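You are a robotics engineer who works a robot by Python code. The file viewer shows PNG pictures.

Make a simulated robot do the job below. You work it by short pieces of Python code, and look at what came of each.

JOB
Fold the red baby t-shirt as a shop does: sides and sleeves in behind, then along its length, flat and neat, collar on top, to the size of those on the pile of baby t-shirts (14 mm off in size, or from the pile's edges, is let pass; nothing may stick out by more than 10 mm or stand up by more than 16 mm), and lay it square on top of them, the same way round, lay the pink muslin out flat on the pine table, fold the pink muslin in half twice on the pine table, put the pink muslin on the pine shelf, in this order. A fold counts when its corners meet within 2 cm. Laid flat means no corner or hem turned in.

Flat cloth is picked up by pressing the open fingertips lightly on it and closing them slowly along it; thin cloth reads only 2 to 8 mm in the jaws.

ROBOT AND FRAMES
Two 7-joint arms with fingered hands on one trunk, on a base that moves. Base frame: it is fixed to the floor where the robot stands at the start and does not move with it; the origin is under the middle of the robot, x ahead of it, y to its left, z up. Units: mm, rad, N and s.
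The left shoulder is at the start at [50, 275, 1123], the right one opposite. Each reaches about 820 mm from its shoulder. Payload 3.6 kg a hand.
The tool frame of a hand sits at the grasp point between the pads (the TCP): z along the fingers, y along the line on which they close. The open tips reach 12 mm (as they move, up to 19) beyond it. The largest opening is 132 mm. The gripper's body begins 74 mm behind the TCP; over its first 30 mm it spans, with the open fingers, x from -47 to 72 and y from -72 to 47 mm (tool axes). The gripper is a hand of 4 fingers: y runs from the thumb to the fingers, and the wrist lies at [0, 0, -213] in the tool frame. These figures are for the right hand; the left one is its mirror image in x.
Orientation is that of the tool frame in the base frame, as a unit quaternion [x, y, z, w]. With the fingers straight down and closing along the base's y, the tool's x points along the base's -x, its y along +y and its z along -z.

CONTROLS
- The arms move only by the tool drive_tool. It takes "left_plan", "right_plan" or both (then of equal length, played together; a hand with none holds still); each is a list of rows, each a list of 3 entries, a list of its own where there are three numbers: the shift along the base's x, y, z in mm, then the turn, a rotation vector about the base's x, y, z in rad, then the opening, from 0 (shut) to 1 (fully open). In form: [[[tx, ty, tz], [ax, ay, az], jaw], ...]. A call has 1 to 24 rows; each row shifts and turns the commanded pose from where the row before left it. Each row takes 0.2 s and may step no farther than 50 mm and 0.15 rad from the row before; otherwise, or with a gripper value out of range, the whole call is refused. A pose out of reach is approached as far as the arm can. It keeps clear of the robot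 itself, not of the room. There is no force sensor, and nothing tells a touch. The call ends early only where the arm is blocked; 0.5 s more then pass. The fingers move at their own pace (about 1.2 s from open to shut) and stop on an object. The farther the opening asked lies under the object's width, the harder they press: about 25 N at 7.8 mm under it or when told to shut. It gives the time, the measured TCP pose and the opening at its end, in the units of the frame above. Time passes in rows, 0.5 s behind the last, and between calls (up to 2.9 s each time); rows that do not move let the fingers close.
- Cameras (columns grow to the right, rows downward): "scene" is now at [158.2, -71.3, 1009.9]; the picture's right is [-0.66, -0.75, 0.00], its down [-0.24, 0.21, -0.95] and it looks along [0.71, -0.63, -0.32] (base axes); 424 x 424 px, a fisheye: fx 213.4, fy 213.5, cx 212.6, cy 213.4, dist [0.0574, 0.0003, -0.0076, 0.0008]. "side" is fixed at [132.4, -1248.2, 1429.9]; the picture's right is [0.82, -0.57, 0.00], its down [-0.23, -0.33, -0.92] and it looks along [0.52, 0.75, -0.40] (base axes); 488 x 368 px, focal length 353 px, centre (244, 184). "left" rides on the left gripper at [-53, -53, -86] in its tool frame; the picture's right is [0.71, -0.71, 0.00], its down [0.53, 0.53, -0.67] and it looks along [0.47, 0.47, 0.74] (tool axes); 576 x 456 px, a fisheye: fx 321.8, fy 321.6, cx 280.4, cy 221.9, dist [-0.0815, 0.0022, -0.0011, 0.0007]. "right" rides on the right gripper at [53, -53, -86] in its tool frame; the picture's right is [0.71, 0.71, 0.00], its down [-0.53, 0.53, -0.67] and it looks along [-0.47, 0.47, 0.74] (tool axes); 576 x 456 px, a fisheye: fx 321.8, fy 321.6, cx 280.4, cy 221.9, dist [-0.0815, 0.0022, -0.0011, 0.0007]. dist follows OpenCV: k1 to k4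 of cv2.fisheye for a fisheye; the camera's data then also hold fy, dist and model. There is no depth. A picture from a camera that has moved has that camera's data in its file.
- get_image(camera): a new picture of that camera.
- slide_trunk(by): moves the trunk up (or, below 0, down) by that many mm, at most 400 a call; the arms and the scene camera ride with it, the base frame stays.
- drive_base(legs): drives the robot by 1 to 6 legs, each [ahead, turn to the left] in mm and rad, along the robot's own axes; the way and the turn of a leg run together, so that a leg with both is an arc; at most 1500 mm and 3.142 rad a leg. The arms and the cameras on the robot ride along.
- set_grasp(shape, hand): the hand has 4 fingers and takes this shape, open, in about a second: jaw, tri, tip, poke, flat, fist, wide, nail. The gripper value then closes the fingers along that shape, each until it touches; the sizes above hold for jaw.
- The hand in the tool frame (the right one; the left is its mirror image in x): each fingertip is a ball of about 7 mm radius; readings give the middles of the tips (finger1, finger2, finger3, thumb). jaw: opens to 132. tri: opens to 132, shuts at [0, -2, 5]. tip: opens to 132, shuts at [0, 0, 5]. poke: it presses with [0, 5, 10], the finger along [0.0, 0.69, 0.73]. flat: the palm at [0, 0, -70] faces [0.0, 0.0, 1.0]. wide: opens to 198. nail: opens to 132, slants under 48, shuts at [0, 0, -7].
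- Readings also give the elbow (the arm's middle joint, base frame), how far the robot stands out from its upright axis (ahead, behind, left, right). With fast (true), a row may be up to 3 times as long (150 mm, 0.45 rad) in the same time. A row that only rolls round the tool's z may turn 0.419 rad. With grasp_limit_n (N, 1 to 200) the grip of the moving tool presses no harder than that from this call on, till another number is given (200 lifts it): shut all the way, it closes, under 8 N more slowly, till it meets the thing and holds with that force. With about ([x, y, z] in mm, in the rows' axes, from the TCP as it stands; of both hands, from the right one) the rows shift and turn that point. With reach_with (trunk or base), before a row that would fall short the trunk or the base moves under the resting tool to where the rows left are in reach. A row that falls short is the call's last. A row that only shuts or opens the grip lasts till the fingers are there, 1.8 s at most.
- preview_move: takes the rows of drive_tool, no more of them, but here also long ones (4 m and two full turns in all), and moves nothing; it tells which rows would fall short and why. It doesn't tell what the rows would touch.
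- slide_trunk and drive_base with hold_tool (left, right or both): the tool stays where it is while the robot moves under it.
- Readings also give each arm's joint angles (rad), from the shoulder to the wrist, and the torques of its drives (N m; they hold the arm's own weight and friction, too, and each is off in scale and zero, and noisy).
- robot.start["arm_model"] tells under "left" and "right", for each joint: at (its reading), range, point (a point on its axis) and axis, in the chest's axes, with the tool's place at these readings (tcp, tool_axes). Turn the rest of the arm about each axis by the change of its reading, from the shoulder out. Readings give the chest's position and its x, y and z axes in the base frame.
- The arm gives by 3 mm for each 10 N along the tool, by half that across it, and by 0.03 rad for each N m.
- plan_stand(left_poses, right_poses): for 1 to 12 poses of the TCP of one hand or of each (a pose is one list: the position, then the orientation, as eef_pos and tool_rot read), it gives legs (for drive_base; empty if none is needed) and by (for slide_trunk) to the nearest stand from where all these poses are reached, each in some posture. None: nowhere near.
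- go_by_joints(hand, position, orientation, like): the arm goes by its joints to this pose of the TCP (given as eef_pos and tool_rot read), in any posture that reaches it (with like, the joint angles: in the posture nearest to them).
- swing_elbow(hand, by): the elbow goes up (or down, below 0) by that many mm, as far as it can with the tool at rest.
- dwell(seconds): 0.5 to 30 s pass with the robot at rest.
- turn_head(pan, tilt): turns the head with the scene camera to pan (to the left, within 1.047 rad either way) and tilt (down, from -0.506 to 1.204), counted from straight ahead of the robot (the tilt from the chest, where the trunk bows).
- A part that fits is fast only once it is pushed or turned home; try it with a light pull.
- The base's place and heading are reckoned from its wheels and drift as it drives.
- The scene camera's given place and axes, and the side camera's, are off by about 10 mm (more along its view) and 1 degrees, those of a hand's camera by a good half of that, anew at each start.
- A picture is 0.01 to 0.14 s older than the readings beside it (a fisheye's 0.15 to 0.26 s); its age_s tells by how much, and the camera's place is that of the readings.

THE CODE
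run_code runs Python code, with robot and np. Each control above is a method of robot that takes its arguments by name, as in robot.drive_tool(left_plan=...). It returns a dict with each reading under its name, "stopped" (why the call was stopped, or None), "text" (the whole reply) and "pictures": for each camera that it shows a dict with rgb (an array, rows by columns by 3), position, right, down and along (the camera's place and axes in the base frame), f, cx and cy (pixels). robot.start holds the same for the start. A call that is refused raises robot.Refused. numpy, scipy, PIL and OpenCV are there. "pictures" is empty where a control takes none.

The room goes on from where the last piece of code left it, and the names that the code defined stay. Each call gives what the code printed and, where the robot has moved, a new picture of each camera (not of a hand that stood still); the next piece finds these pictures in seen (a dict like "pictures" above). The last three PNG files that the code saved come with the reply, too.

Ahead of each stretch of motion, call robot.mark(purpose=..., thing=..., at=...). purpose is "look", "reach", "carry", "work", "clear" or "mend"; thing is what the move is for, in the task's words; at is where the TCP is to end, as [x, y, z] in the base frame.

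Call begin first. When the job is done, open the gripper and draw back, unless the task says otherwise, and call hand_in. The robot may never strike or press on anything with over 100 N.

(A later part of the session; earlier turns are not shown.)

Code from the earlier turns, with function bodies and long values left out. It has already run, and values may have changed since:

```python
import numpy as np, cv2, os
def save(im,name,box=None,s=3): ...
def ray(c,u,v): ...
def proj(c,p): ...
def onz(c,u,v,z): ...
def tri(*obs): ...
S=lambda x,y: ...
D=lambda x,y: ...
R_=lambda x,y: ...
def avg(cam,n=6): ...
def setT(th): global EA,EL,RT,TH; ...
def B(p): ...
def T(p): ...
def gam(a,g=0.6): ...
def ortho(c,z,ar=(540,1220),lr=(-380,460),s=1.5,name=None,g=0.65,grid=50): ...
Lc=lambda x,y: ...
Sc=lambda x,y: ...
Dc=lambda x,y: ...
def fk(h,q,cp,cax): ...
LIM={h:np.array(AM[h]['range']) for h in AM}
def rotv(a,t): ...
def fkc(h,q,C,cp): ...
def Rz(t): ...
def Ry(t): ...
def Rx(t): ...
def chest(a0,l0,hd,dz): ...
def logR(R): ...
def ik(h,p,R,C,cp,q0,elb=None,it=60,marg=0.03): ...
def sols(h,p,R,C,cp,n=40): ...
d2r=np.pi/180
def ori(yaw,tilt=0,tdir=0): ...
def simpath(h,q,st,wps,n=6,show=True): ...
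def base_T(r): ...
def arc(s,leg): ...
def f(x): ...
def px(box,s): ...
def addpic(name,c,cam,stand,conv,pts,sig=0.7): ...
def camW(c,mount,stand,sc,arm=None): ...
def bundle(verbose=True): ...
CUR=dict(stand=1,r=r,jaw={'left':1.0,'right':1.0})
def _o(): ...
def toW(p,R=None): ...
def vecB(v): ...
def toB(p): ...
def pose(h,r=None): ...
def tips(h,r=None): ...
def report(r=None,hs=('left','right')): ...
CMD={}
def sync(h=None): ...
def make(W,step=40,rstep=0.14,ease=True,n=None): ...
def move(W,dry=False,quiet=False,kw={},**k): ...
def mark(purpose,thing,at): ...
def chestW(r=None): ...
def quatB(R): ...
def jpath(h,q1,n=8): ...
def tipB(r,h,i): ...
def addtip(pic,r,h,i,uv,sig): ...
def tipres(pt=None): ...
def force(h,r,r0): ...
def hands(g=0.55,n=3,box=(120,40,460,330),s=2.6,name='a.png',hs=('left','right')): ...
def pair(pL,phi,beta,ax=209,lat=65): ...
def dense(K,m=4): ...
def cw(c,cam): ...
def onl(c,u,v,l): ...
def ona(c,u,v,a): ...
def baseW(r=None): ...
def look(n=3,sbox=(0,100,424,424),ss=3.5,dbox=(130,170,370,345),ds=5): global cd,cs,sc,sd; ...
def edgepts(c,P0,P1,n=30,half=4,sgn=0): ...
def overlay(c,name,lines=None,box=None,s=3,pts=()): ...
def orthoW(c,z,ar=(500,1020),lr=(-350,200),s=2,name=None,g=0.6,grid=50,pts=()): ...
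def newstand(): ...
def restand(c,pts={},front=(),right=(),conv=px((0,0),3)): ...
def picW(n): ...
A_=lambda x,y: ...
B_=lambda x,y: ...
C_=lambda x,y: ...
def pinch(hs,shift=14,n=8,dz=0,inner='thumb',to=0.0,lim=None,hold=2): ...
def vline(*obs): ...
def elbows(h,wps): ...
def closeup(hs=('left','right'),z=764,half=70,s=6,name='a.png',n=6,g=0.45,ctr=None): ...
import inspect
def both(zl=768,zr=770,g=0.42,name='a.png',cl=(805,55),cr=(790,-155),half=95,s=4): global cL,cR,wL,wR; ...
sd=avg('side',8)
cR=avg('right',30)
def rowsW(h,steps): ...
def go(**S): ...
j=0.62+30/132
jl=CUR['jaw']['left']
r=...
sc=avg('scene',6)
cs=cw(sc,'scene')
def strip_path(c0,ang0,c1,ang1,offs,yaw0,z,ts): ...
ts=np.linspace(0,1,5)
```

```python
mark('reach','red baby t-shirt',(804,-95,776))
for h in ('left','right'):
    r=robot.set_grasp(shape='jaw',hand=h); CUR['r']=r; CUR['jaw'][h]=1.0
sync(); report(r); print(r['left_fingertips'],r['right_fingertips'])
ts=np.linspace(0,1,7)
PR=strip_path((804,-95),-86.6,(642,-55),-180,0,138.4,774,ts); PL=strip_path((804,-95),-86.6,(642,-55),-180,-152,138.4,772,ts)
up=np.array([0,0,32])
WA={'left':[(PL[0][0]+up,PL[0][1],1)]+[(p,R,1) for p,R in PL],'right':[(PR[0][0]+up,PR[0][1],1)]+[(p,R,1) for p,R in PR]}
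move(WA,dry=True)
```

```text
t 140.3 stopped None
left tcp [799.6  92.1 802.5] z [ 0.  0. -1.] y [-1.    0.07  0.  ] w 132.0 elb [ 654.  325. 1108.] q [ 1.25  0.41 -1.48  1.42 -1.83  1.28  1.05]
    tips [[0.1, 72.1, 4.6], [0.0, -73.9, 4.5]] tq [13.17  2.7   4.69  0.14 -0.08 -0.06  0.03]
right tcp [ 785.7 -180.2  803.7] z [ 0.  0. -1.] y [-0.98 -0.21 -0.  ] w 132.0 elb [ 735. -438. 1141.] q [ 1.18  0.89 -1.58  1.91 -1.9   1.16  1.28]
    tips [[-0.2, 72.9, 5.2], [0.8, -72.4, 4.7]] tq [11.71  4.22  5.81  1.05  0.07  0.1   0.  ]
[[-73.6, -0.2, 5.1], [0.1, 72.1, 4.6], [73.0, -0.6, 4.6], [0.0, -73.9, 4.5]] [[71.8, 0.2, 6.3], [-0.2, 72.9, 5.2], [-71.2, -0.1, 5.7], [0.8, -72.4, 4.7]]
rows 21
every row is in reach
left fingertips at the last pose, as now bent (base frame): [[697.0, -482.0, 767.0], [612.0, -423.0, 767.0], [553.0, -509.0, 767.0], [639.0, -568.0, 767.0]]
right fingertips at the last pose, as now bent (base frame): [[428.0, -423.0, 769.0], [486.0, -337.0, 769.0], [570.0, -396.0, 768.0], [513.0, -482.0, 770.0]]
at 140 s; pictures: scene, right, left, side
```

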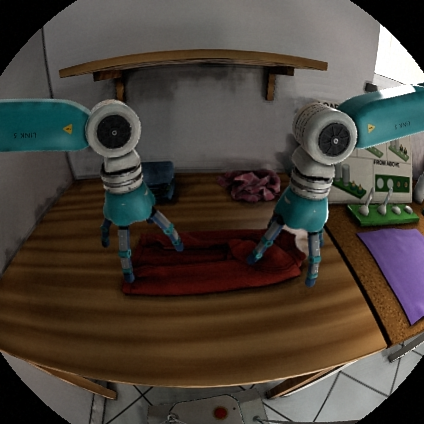

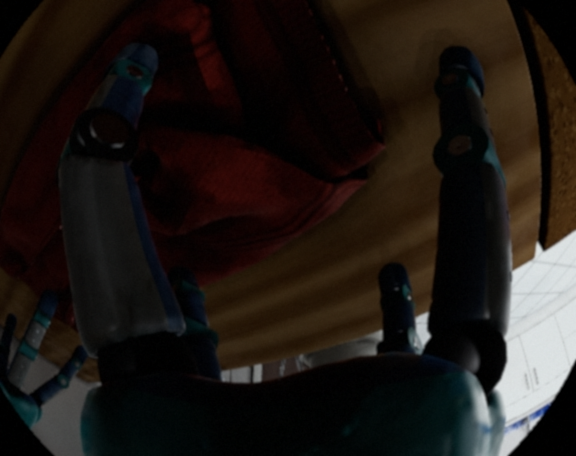

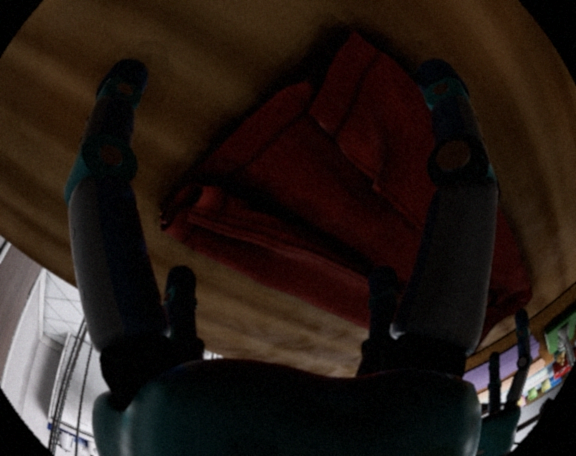

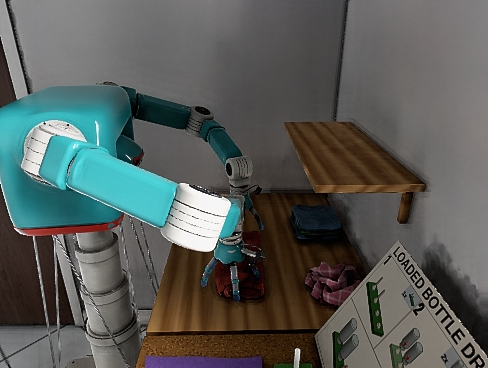

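```python
up=np.array([0,0,1.])
r0=move({'left':[((798,78,814),ori(108),1),(PL[0][0]+36*up,PL[0][1],1),(PL[0][0]+14*up,None,1)],
         'right':[((795,-145,818),ori(118),1),(PR[0][0]+36*up,PR[0][1],1),(PR[0][0]+14*up,None,1)]},quiet=True)
r=move({'left':[(PL[0][0],None,1)],'right':[(PR[0][0],None,1)]},n=3)
print(force('left',r,r0).round(1),force('right',r,r0).round(1)); print(r['left_fingertips'],r['right_fingertips'])
look(4,sbox=(80,170,360,320),ss=5.5,dbox=(180,220,300,320),ds=9)
hands(g=0.42,n=4,box=(0,0,576,456),s=1.5,name='c.png')
```

```text
t 143.9 stopped None
left tcp [795.2  56.6 774.1] z [ 0. -0. -1.] y [-0.66 -0.75 -0.  ] w 132.0 elb [ 649.  292. 1075.] q [ 1.18  0.28 -1.44  1.3  -1.92  1.3   1.96]
    tips [[0.1, 72.1, 4.6], [0.0, -73.9, 4.5]] tq [11.07  1.96  3.04  0.54 -0.13 -0.22  0.09]
right tcp [804.6 -94.9 776.7] z [ 0.01 -0.   -1.  ] y [-0.66 -0.75 -0.  ] w 131.7 elb [ 755. -351. 1118.] q [ 1.23  0.6  -1.62  1.62 -1.86  1.15  0.65]
    tips [[-0.2, 72.9, 5.2], [0.8, -72.4, 4.7]] tq [10.63  3.6   4.12  0.5   0.1   0.12 -0.02]
[ 0.6 -1.   2.4] [1.2 2.  3. ]
[[-73.5, 0.4, 5.7], [0.1, 72.1, 4.6], [73.0, -0.6, 4.6], [0.0, -73.9, 4.5]] [[73.7, -0.1, 5.3], [-0.2, 72.9, 5.2], [-72.5, -0.4, 4.7], [0.8, -72.4, 4.7]]
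at 144 s; pictures: scene, right, left, side, a.png, b.png, c.png
```

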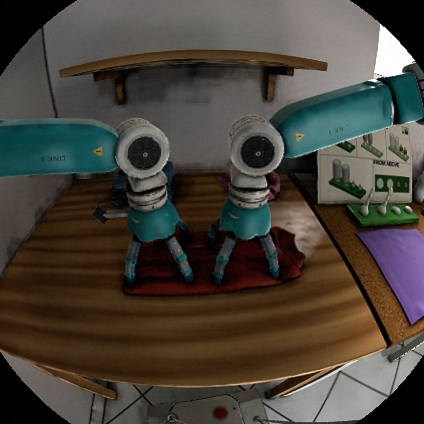

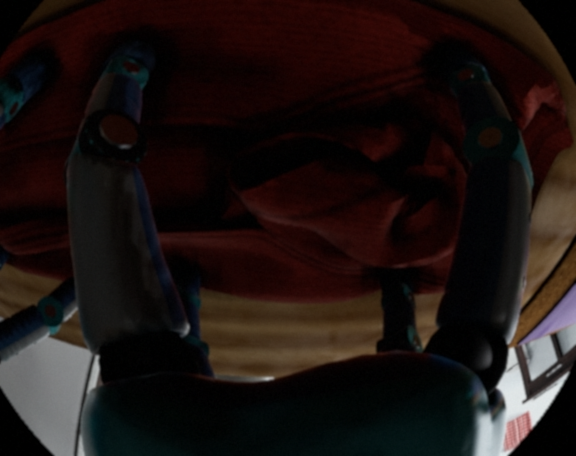

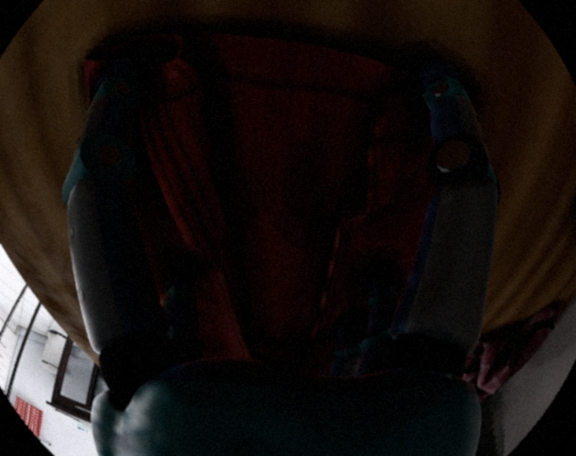

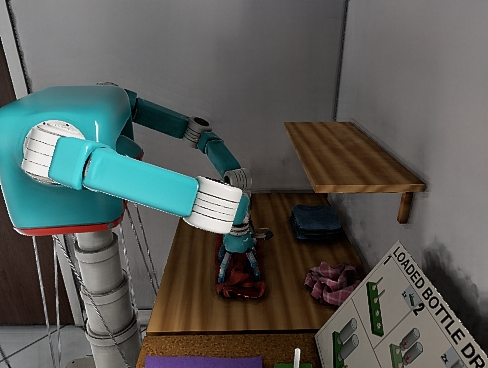

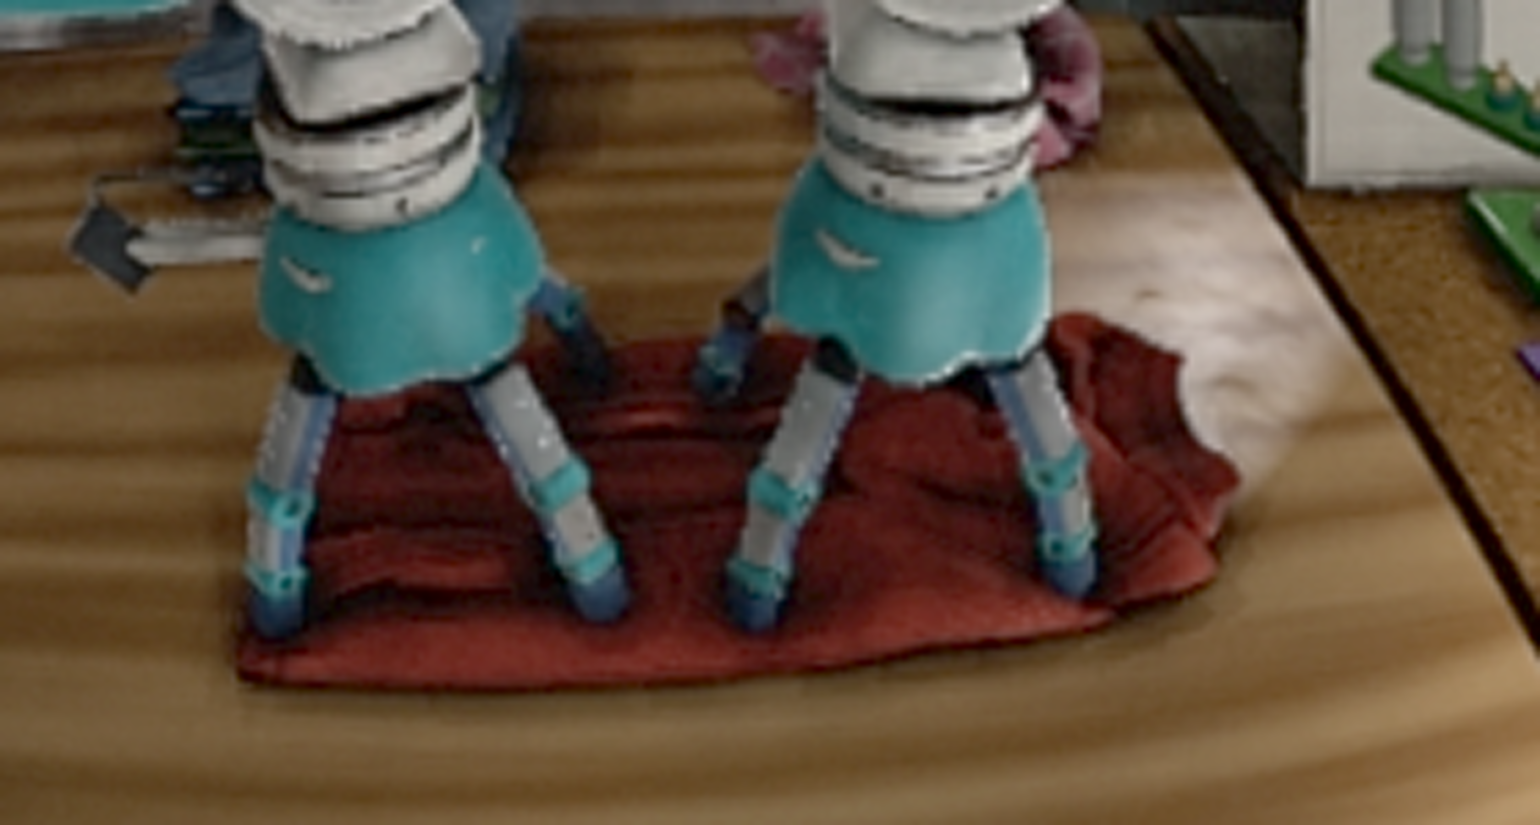

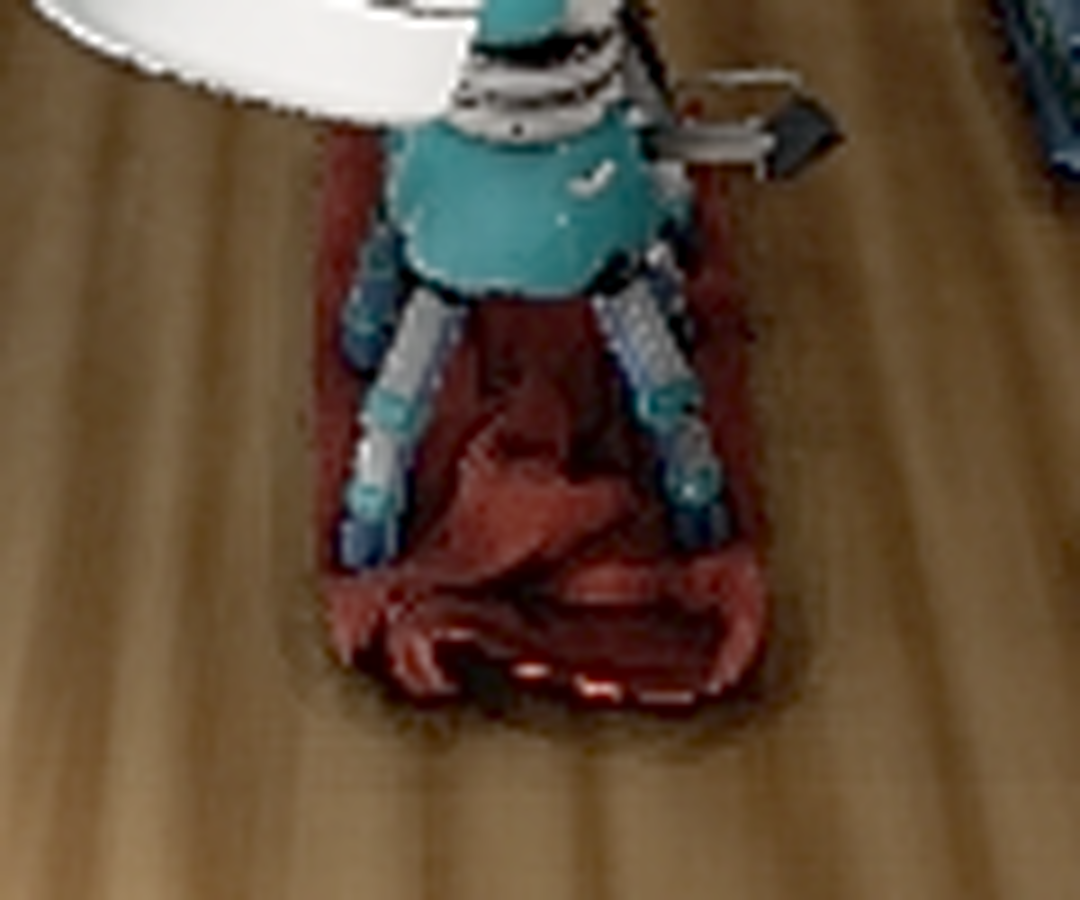

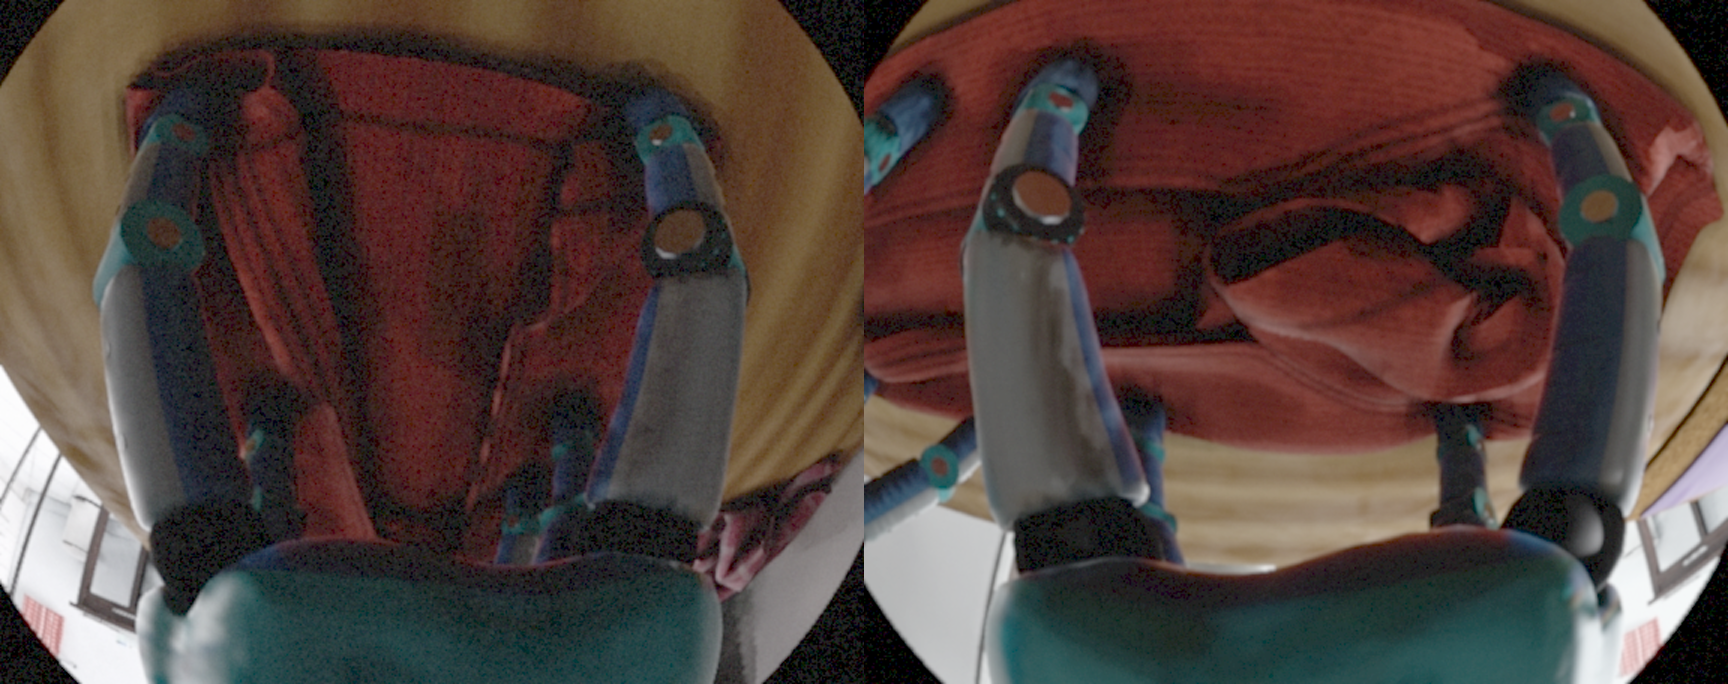

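```python
mark('work','red baby t-shirt',(642,-55,774))
dz=np.array([0,0,-1.0])
r=move({'left':[(p+dz,R,1) for p,R in PL[1:3]],'right':[(p+dz,R,1) for p,R in PR[1:3]]},step=18,rstep=0.1)
print(force('left',r,r0).round(1),force('right',r,r0).round(1)); print(r['left_fingertips'],r['right_fingertips'])
hands(g=0.42,n=4,box=(0,0,576,456),s=1.5,name='c.png')
sc=avg('scene',4); save(gam(sc['rgb'],0.5),'a.png',(80,190,360,370),5)
```

```text
t 146.0 stopped None
left tcp [820.4  52.5 773.8] z [-0.01  0.   -1.  ] y [-0.95 -0.31  0.01] w 131.7 elb [ 656.  269. 1084.] q [ 1.23  0.22 -1.46  1.13 -1.84  1.26  1.33]
    tips [[0.1, 72.1, 4.6], [0.0, -73.9, 4.5]] tq [11.12  1.98  2.86 -0.27 -0.31 -0.53 -0.12]
right tcp [750.9 -81.  776.3] z [ 0.01 -0.   -1.  ] y [-0.95 -0.3  -0.01] w 131.4 elb [ 750. -348. 1100.] q [ 1.18  0.57 -1.59  1.77 -1.97  1.23  1.37]
    tips [[-0.3, 71.7, 5.4], [0.8, -72.4, 4.7]] tq [9.06 2.11 3.81 1.2  0.43 0.2  0.09]
[-2.2 -0.3  5. ] [3.7 0.7 5.5]
[[-73.3, -0.2, 5.2], [0.1, 72.1, 4.6], [73.0, -0.6, 4.6], [0.0, -73.9, 4.5]] [[71.5, 0.1, 4.3], [-0.3, 71.7, 5.4], [-72.5, -0.4, 4.7], [0.8, -72.4, 4.7]]
at 146 s; pictures: scene, right, left, side, c.png, a.png
```

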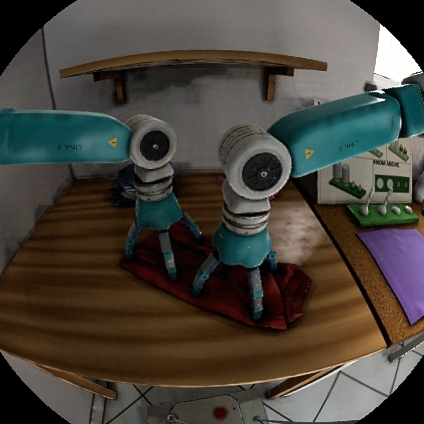

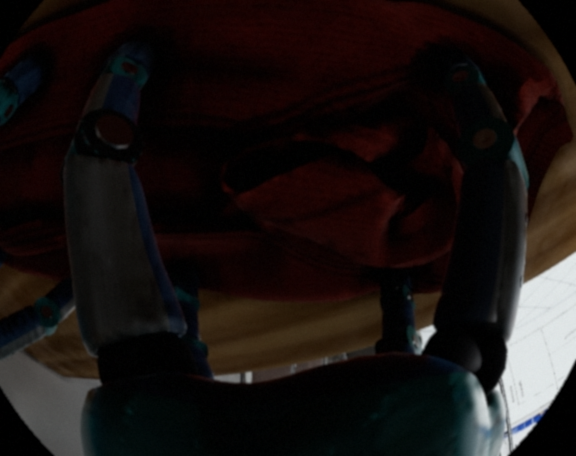

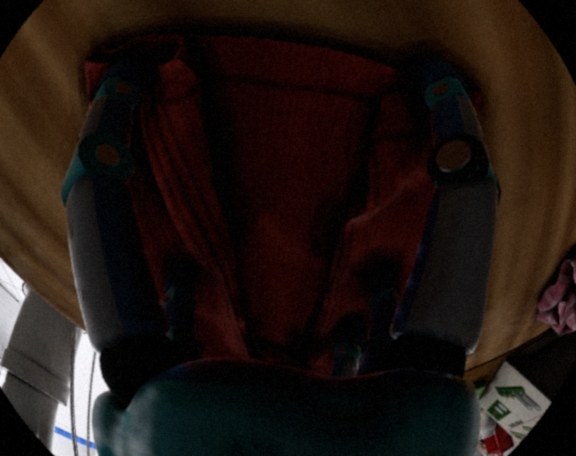

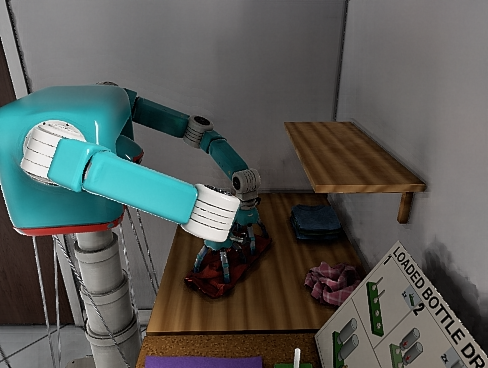

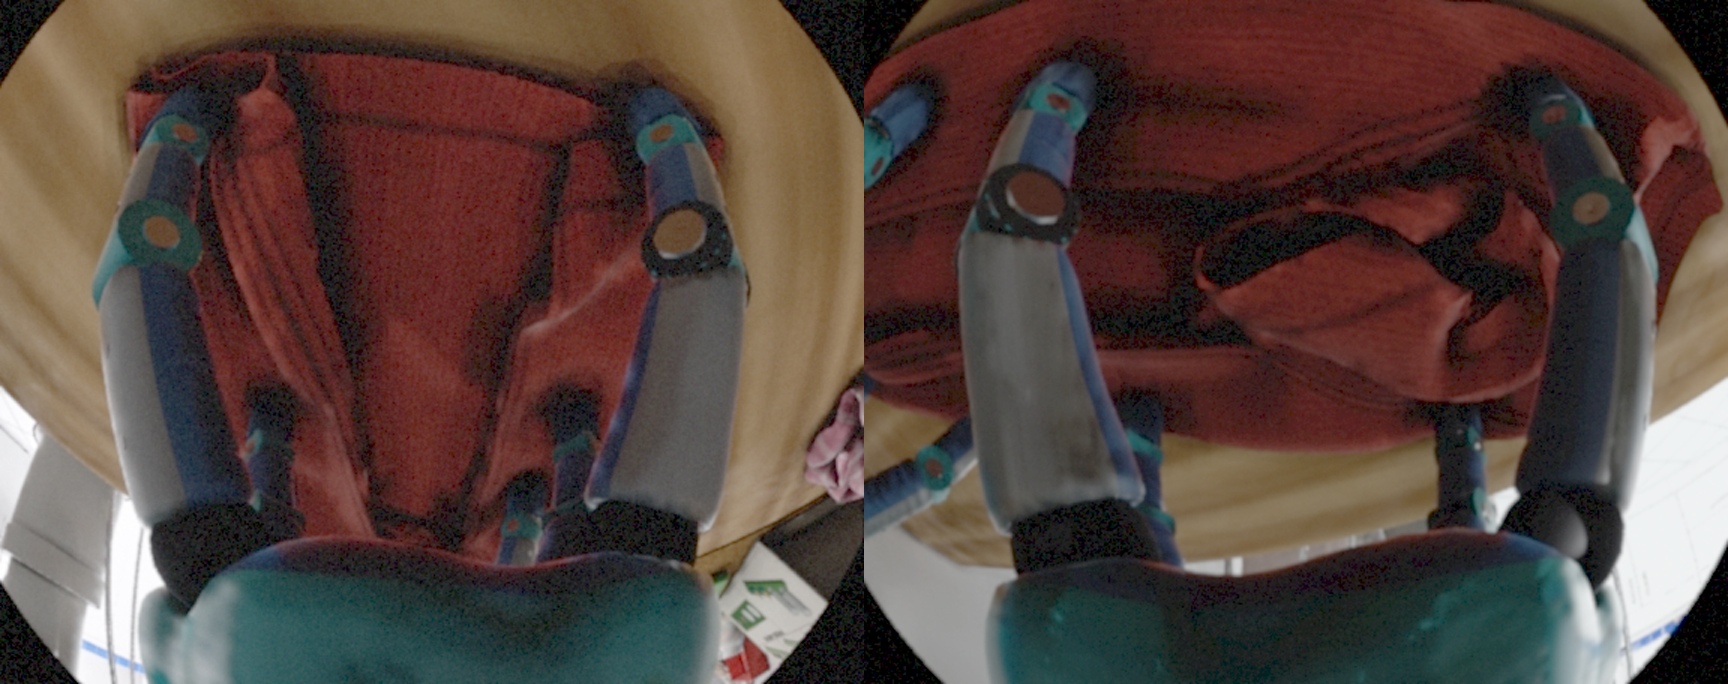

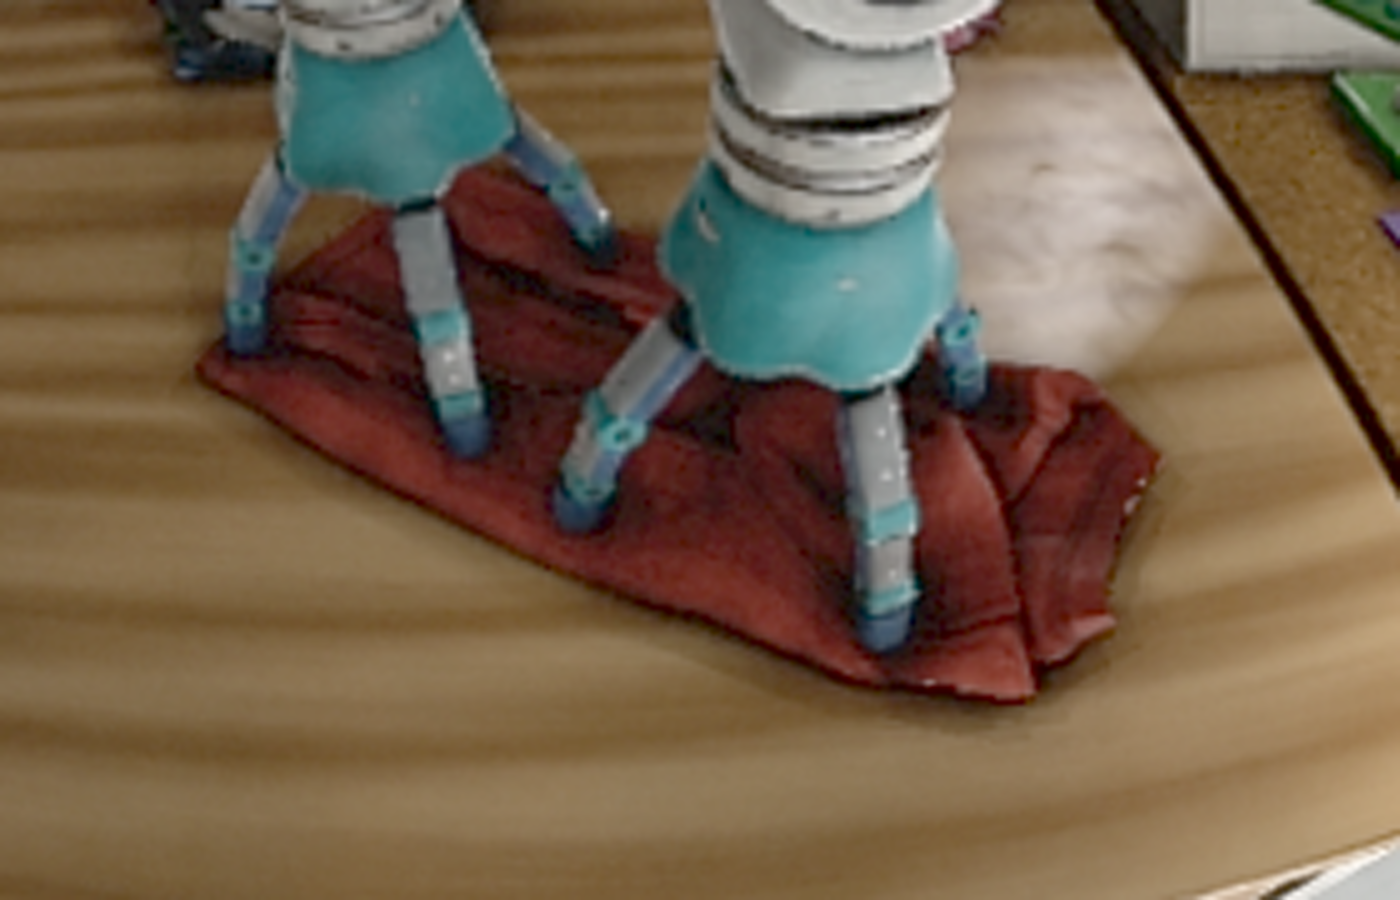

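```python
sh=lambda k: np.array([6*(k-2)/4,0,-1.0])
r=move({'left':[(PL[k][0]+sh(k),PL[k][1],1) for k in range(3,7)],'right':[(PR[k][0]+sh(k),PR[k][1],1) for k in range(3,7)]},step=20,rstep=0.11)
print(force('left',r,r0).round(1),force('right',r,r0).round(1)); print(r['left_fingertips'],r['right_fingertips'])
look(4,sbox=(60,190,360,424),ss=4.5,dbox=(130,210,290,330),ds=8)
both(cl=(790,-55),cr=(600,-55),half=120,s=3.2,name='c.png',zr=766)
```

```text
t 149.2 stopped None
left tcp [800.8 -54.5 773.9] z [ 0.  0. -1.] y [-0.71  0.7  -0.  ] w 131.7 elb [ 650.  171. 1088.] q [ 1.31 -0.08 -1.52  0.88 -1.78  1.24  0.32]
    tips [[-0.2, 72.4, 5.3], [0.0, -73.9, 4.5]] tq [ 9.61  0.44  2.61 -0.01  0.1  -0.45 -0.08]
right tcp [649.2 -54.  775.2] z [ 0.01 -0.   -1.  ] y [-0.71  0.7  -0.01] w 131.1 elb [ 718. -331. 1028.] q [ 0.96  0.44 -1.48  1.97 -2.21  1.5   2.68]
    tips [[0.6, 72.9, 5.0], [-0.1, -73.1, 5.5]] tq [ 7.52  1.02  3.99  2.5   0.58 -0.1   0.08]
[-1.   1.8  8.6] [8.3 0.3 4.1]
[[-71.8, -0.3, 6.2], [-0.2, 72.4, 5.3], [72.3, 0.3, 4.8], [0.0, -73.9, 4.5]] [[71.5, 0.1, 4.3], [0.6, 72.9, 5.0], [-72.2, -0.4, 5.0], [-0.1, -73.1, 5.5]]
at 150 s; pictures: scene, right, left, side, a.png, b.png, c.png
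```

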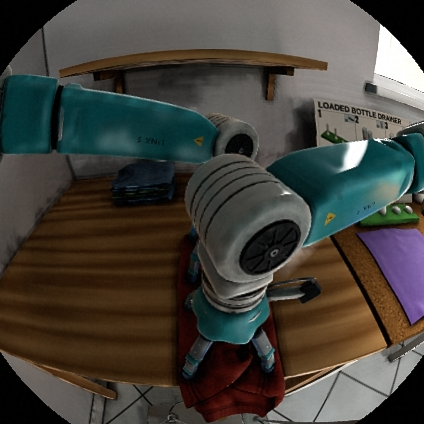

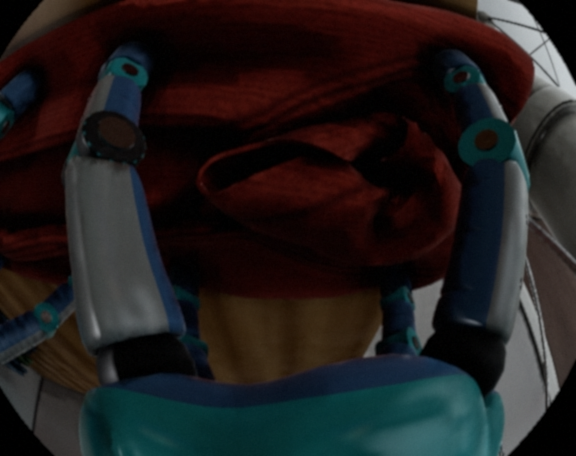

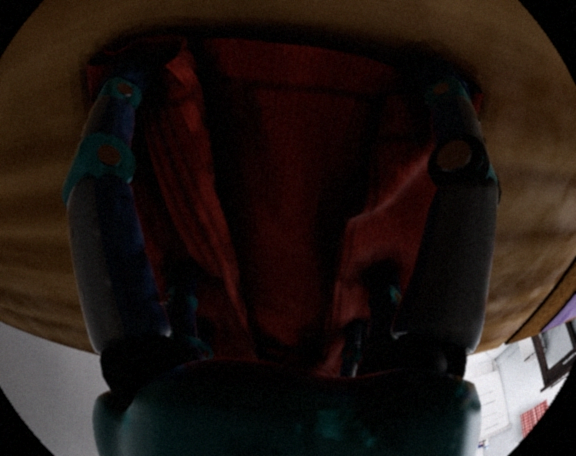

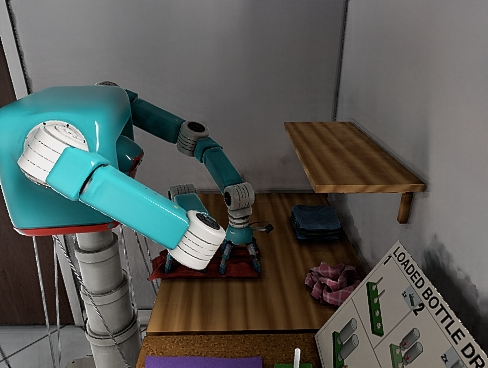

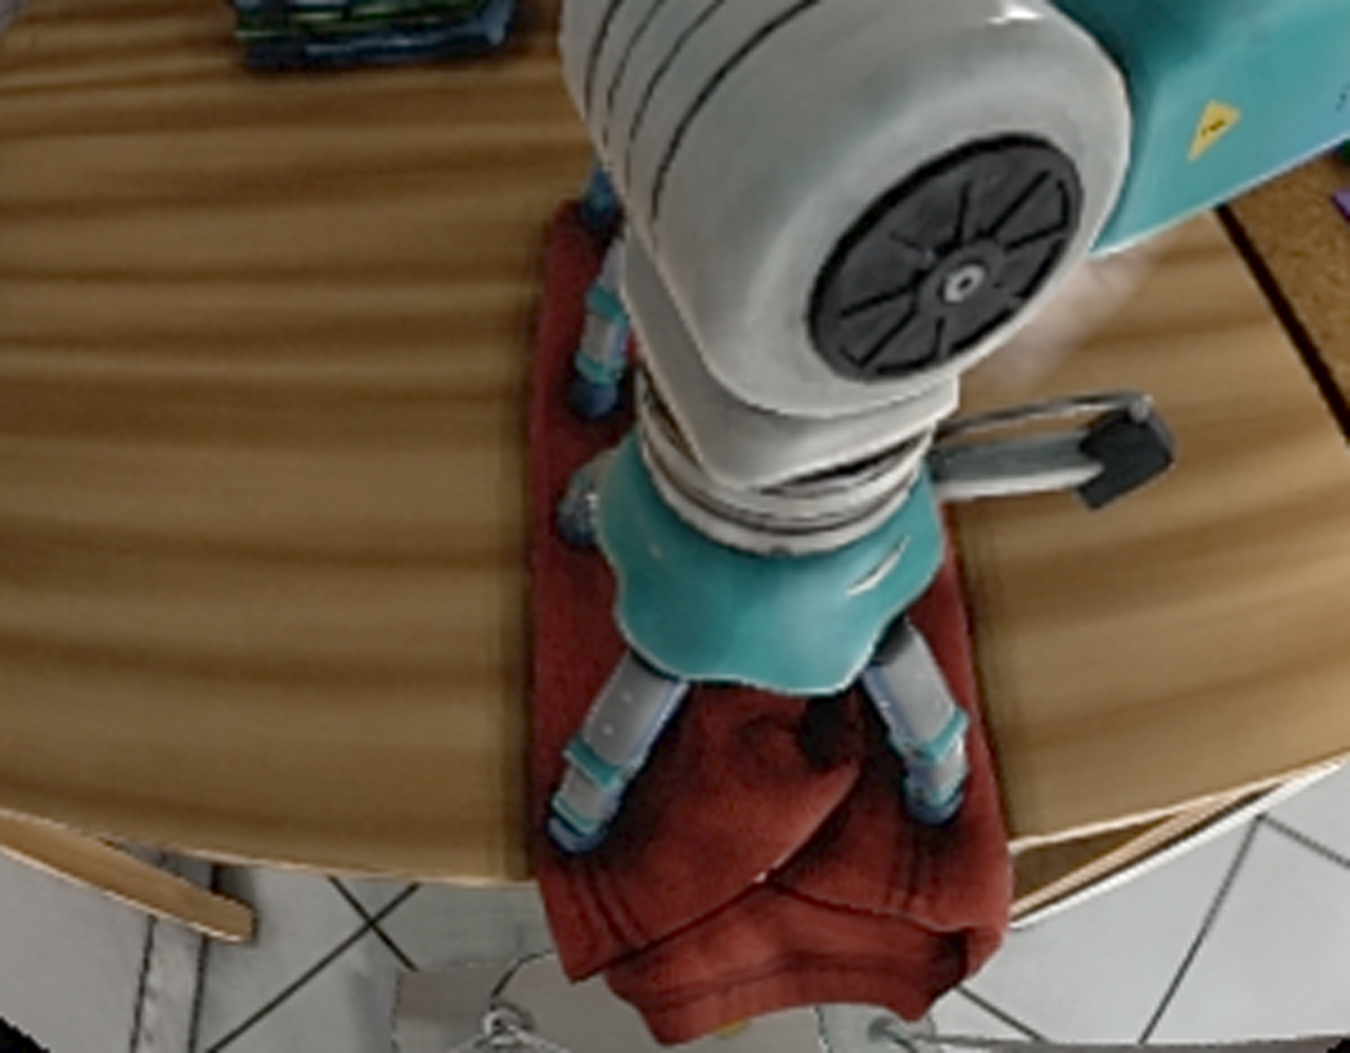

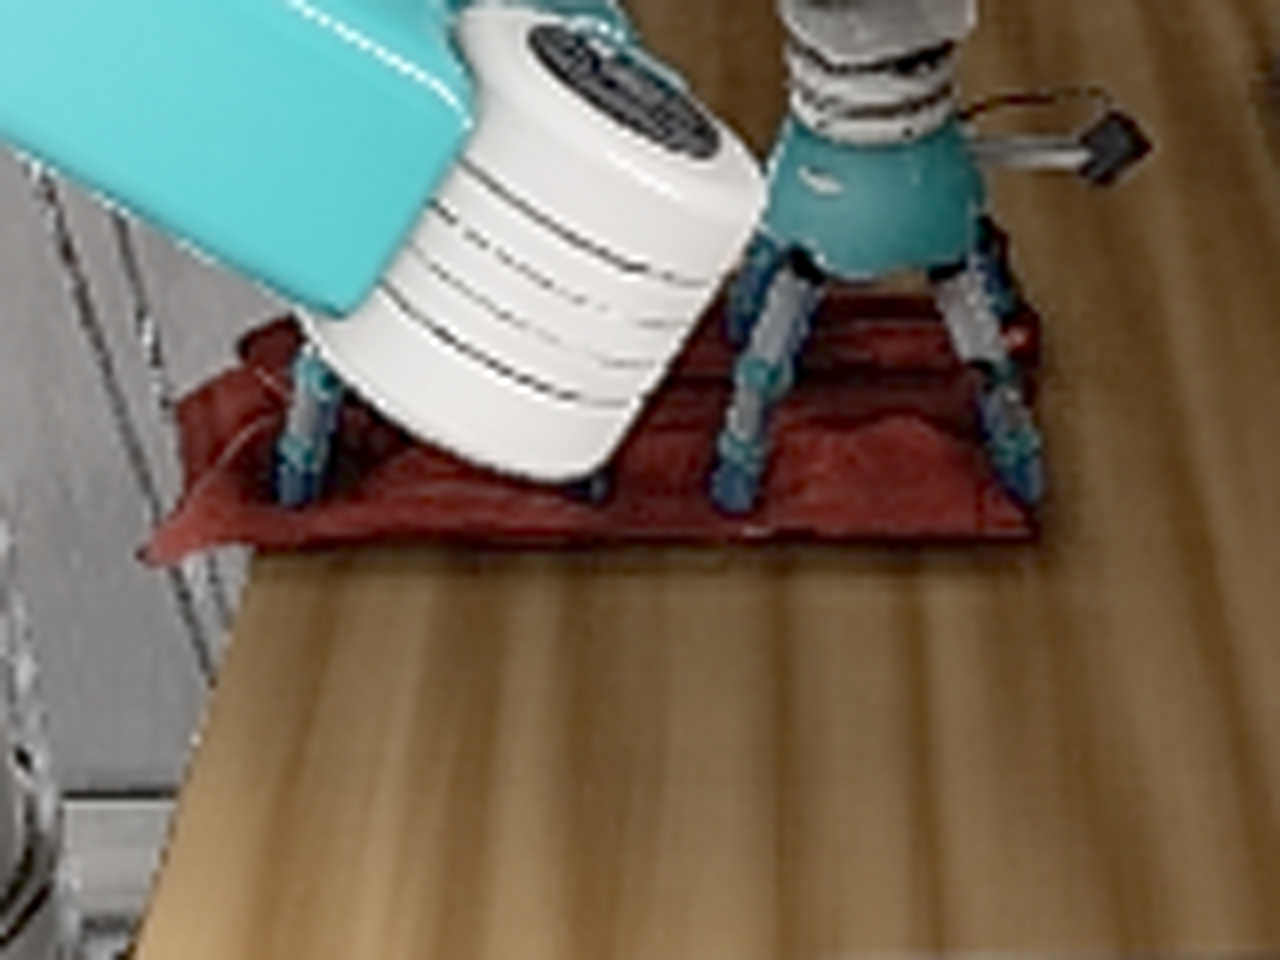

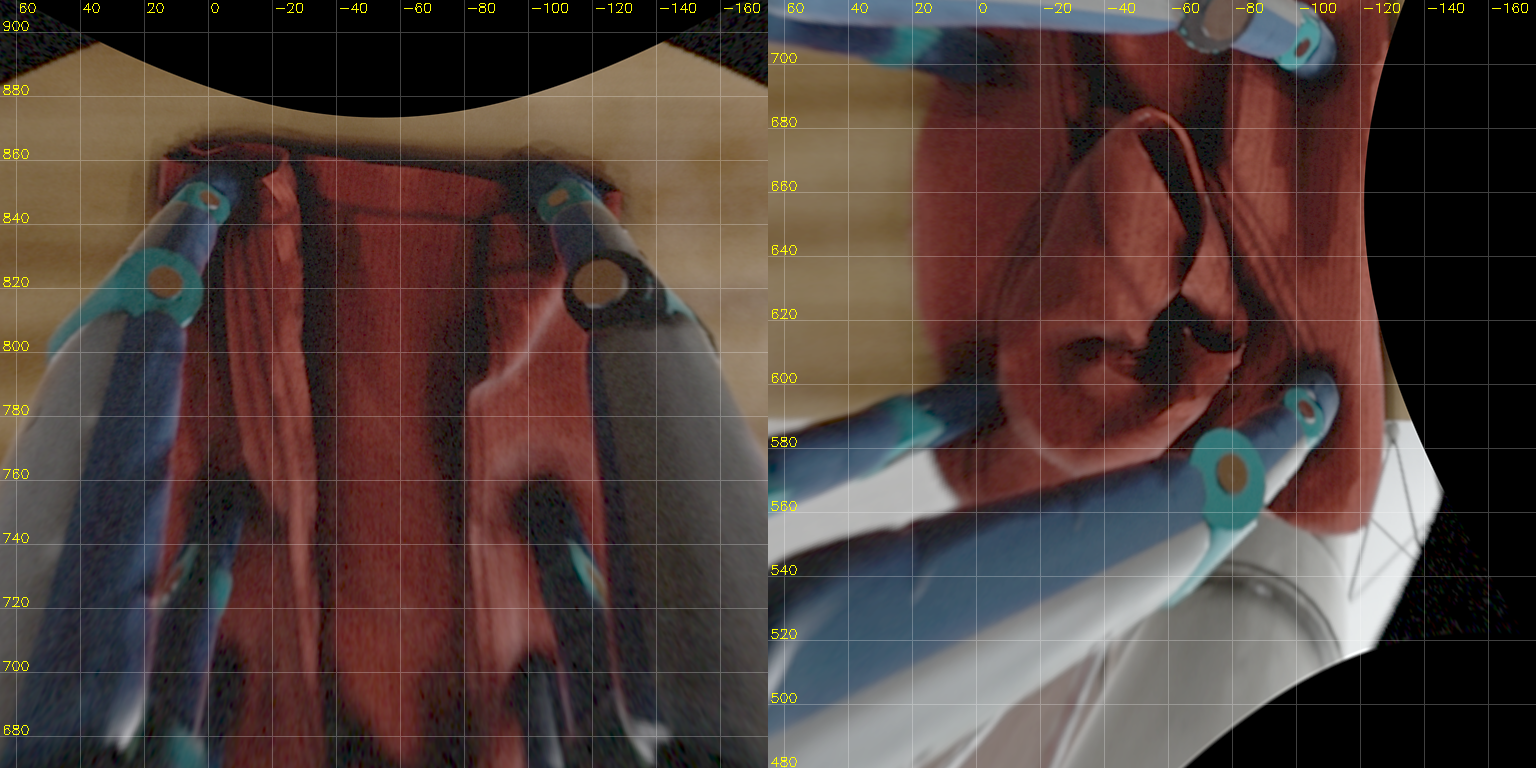

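```python
sc=avg('scene',10); cs=cw(sc,'scene'); sd=avg('side',6); cd=cw(sd,'side')
orthoW(cs,765,ar=(490,650),lr=(-160,50),s=5.5,name='a.png',grid=20,g=0.5)
save(gam(sd['rgb'],0.55),'b.png',(135,240,195,295),18)
pa=px((60,190),4.5); pb=px((130,210),8)
for k,(u,v) in dict(neckL=((665,1043),(178,402)),neckR=((915,1022),(140,555)),shL=((575,978),(240,345))).items():
    print(k,tri((cs,*pa(*u)),(cd,*pb(*v))))
```

```text
neckL (array([525.07, -22.9 , 751.86]), [0.9, 0.9])
neckR (array([524.95, -97.08, 737.21]), [0.0, 0.0])
shL (array([545.03,   1.48, 761.36]), [0.6, 0.6])
at 150 s; pictures: a.png, b.png
```

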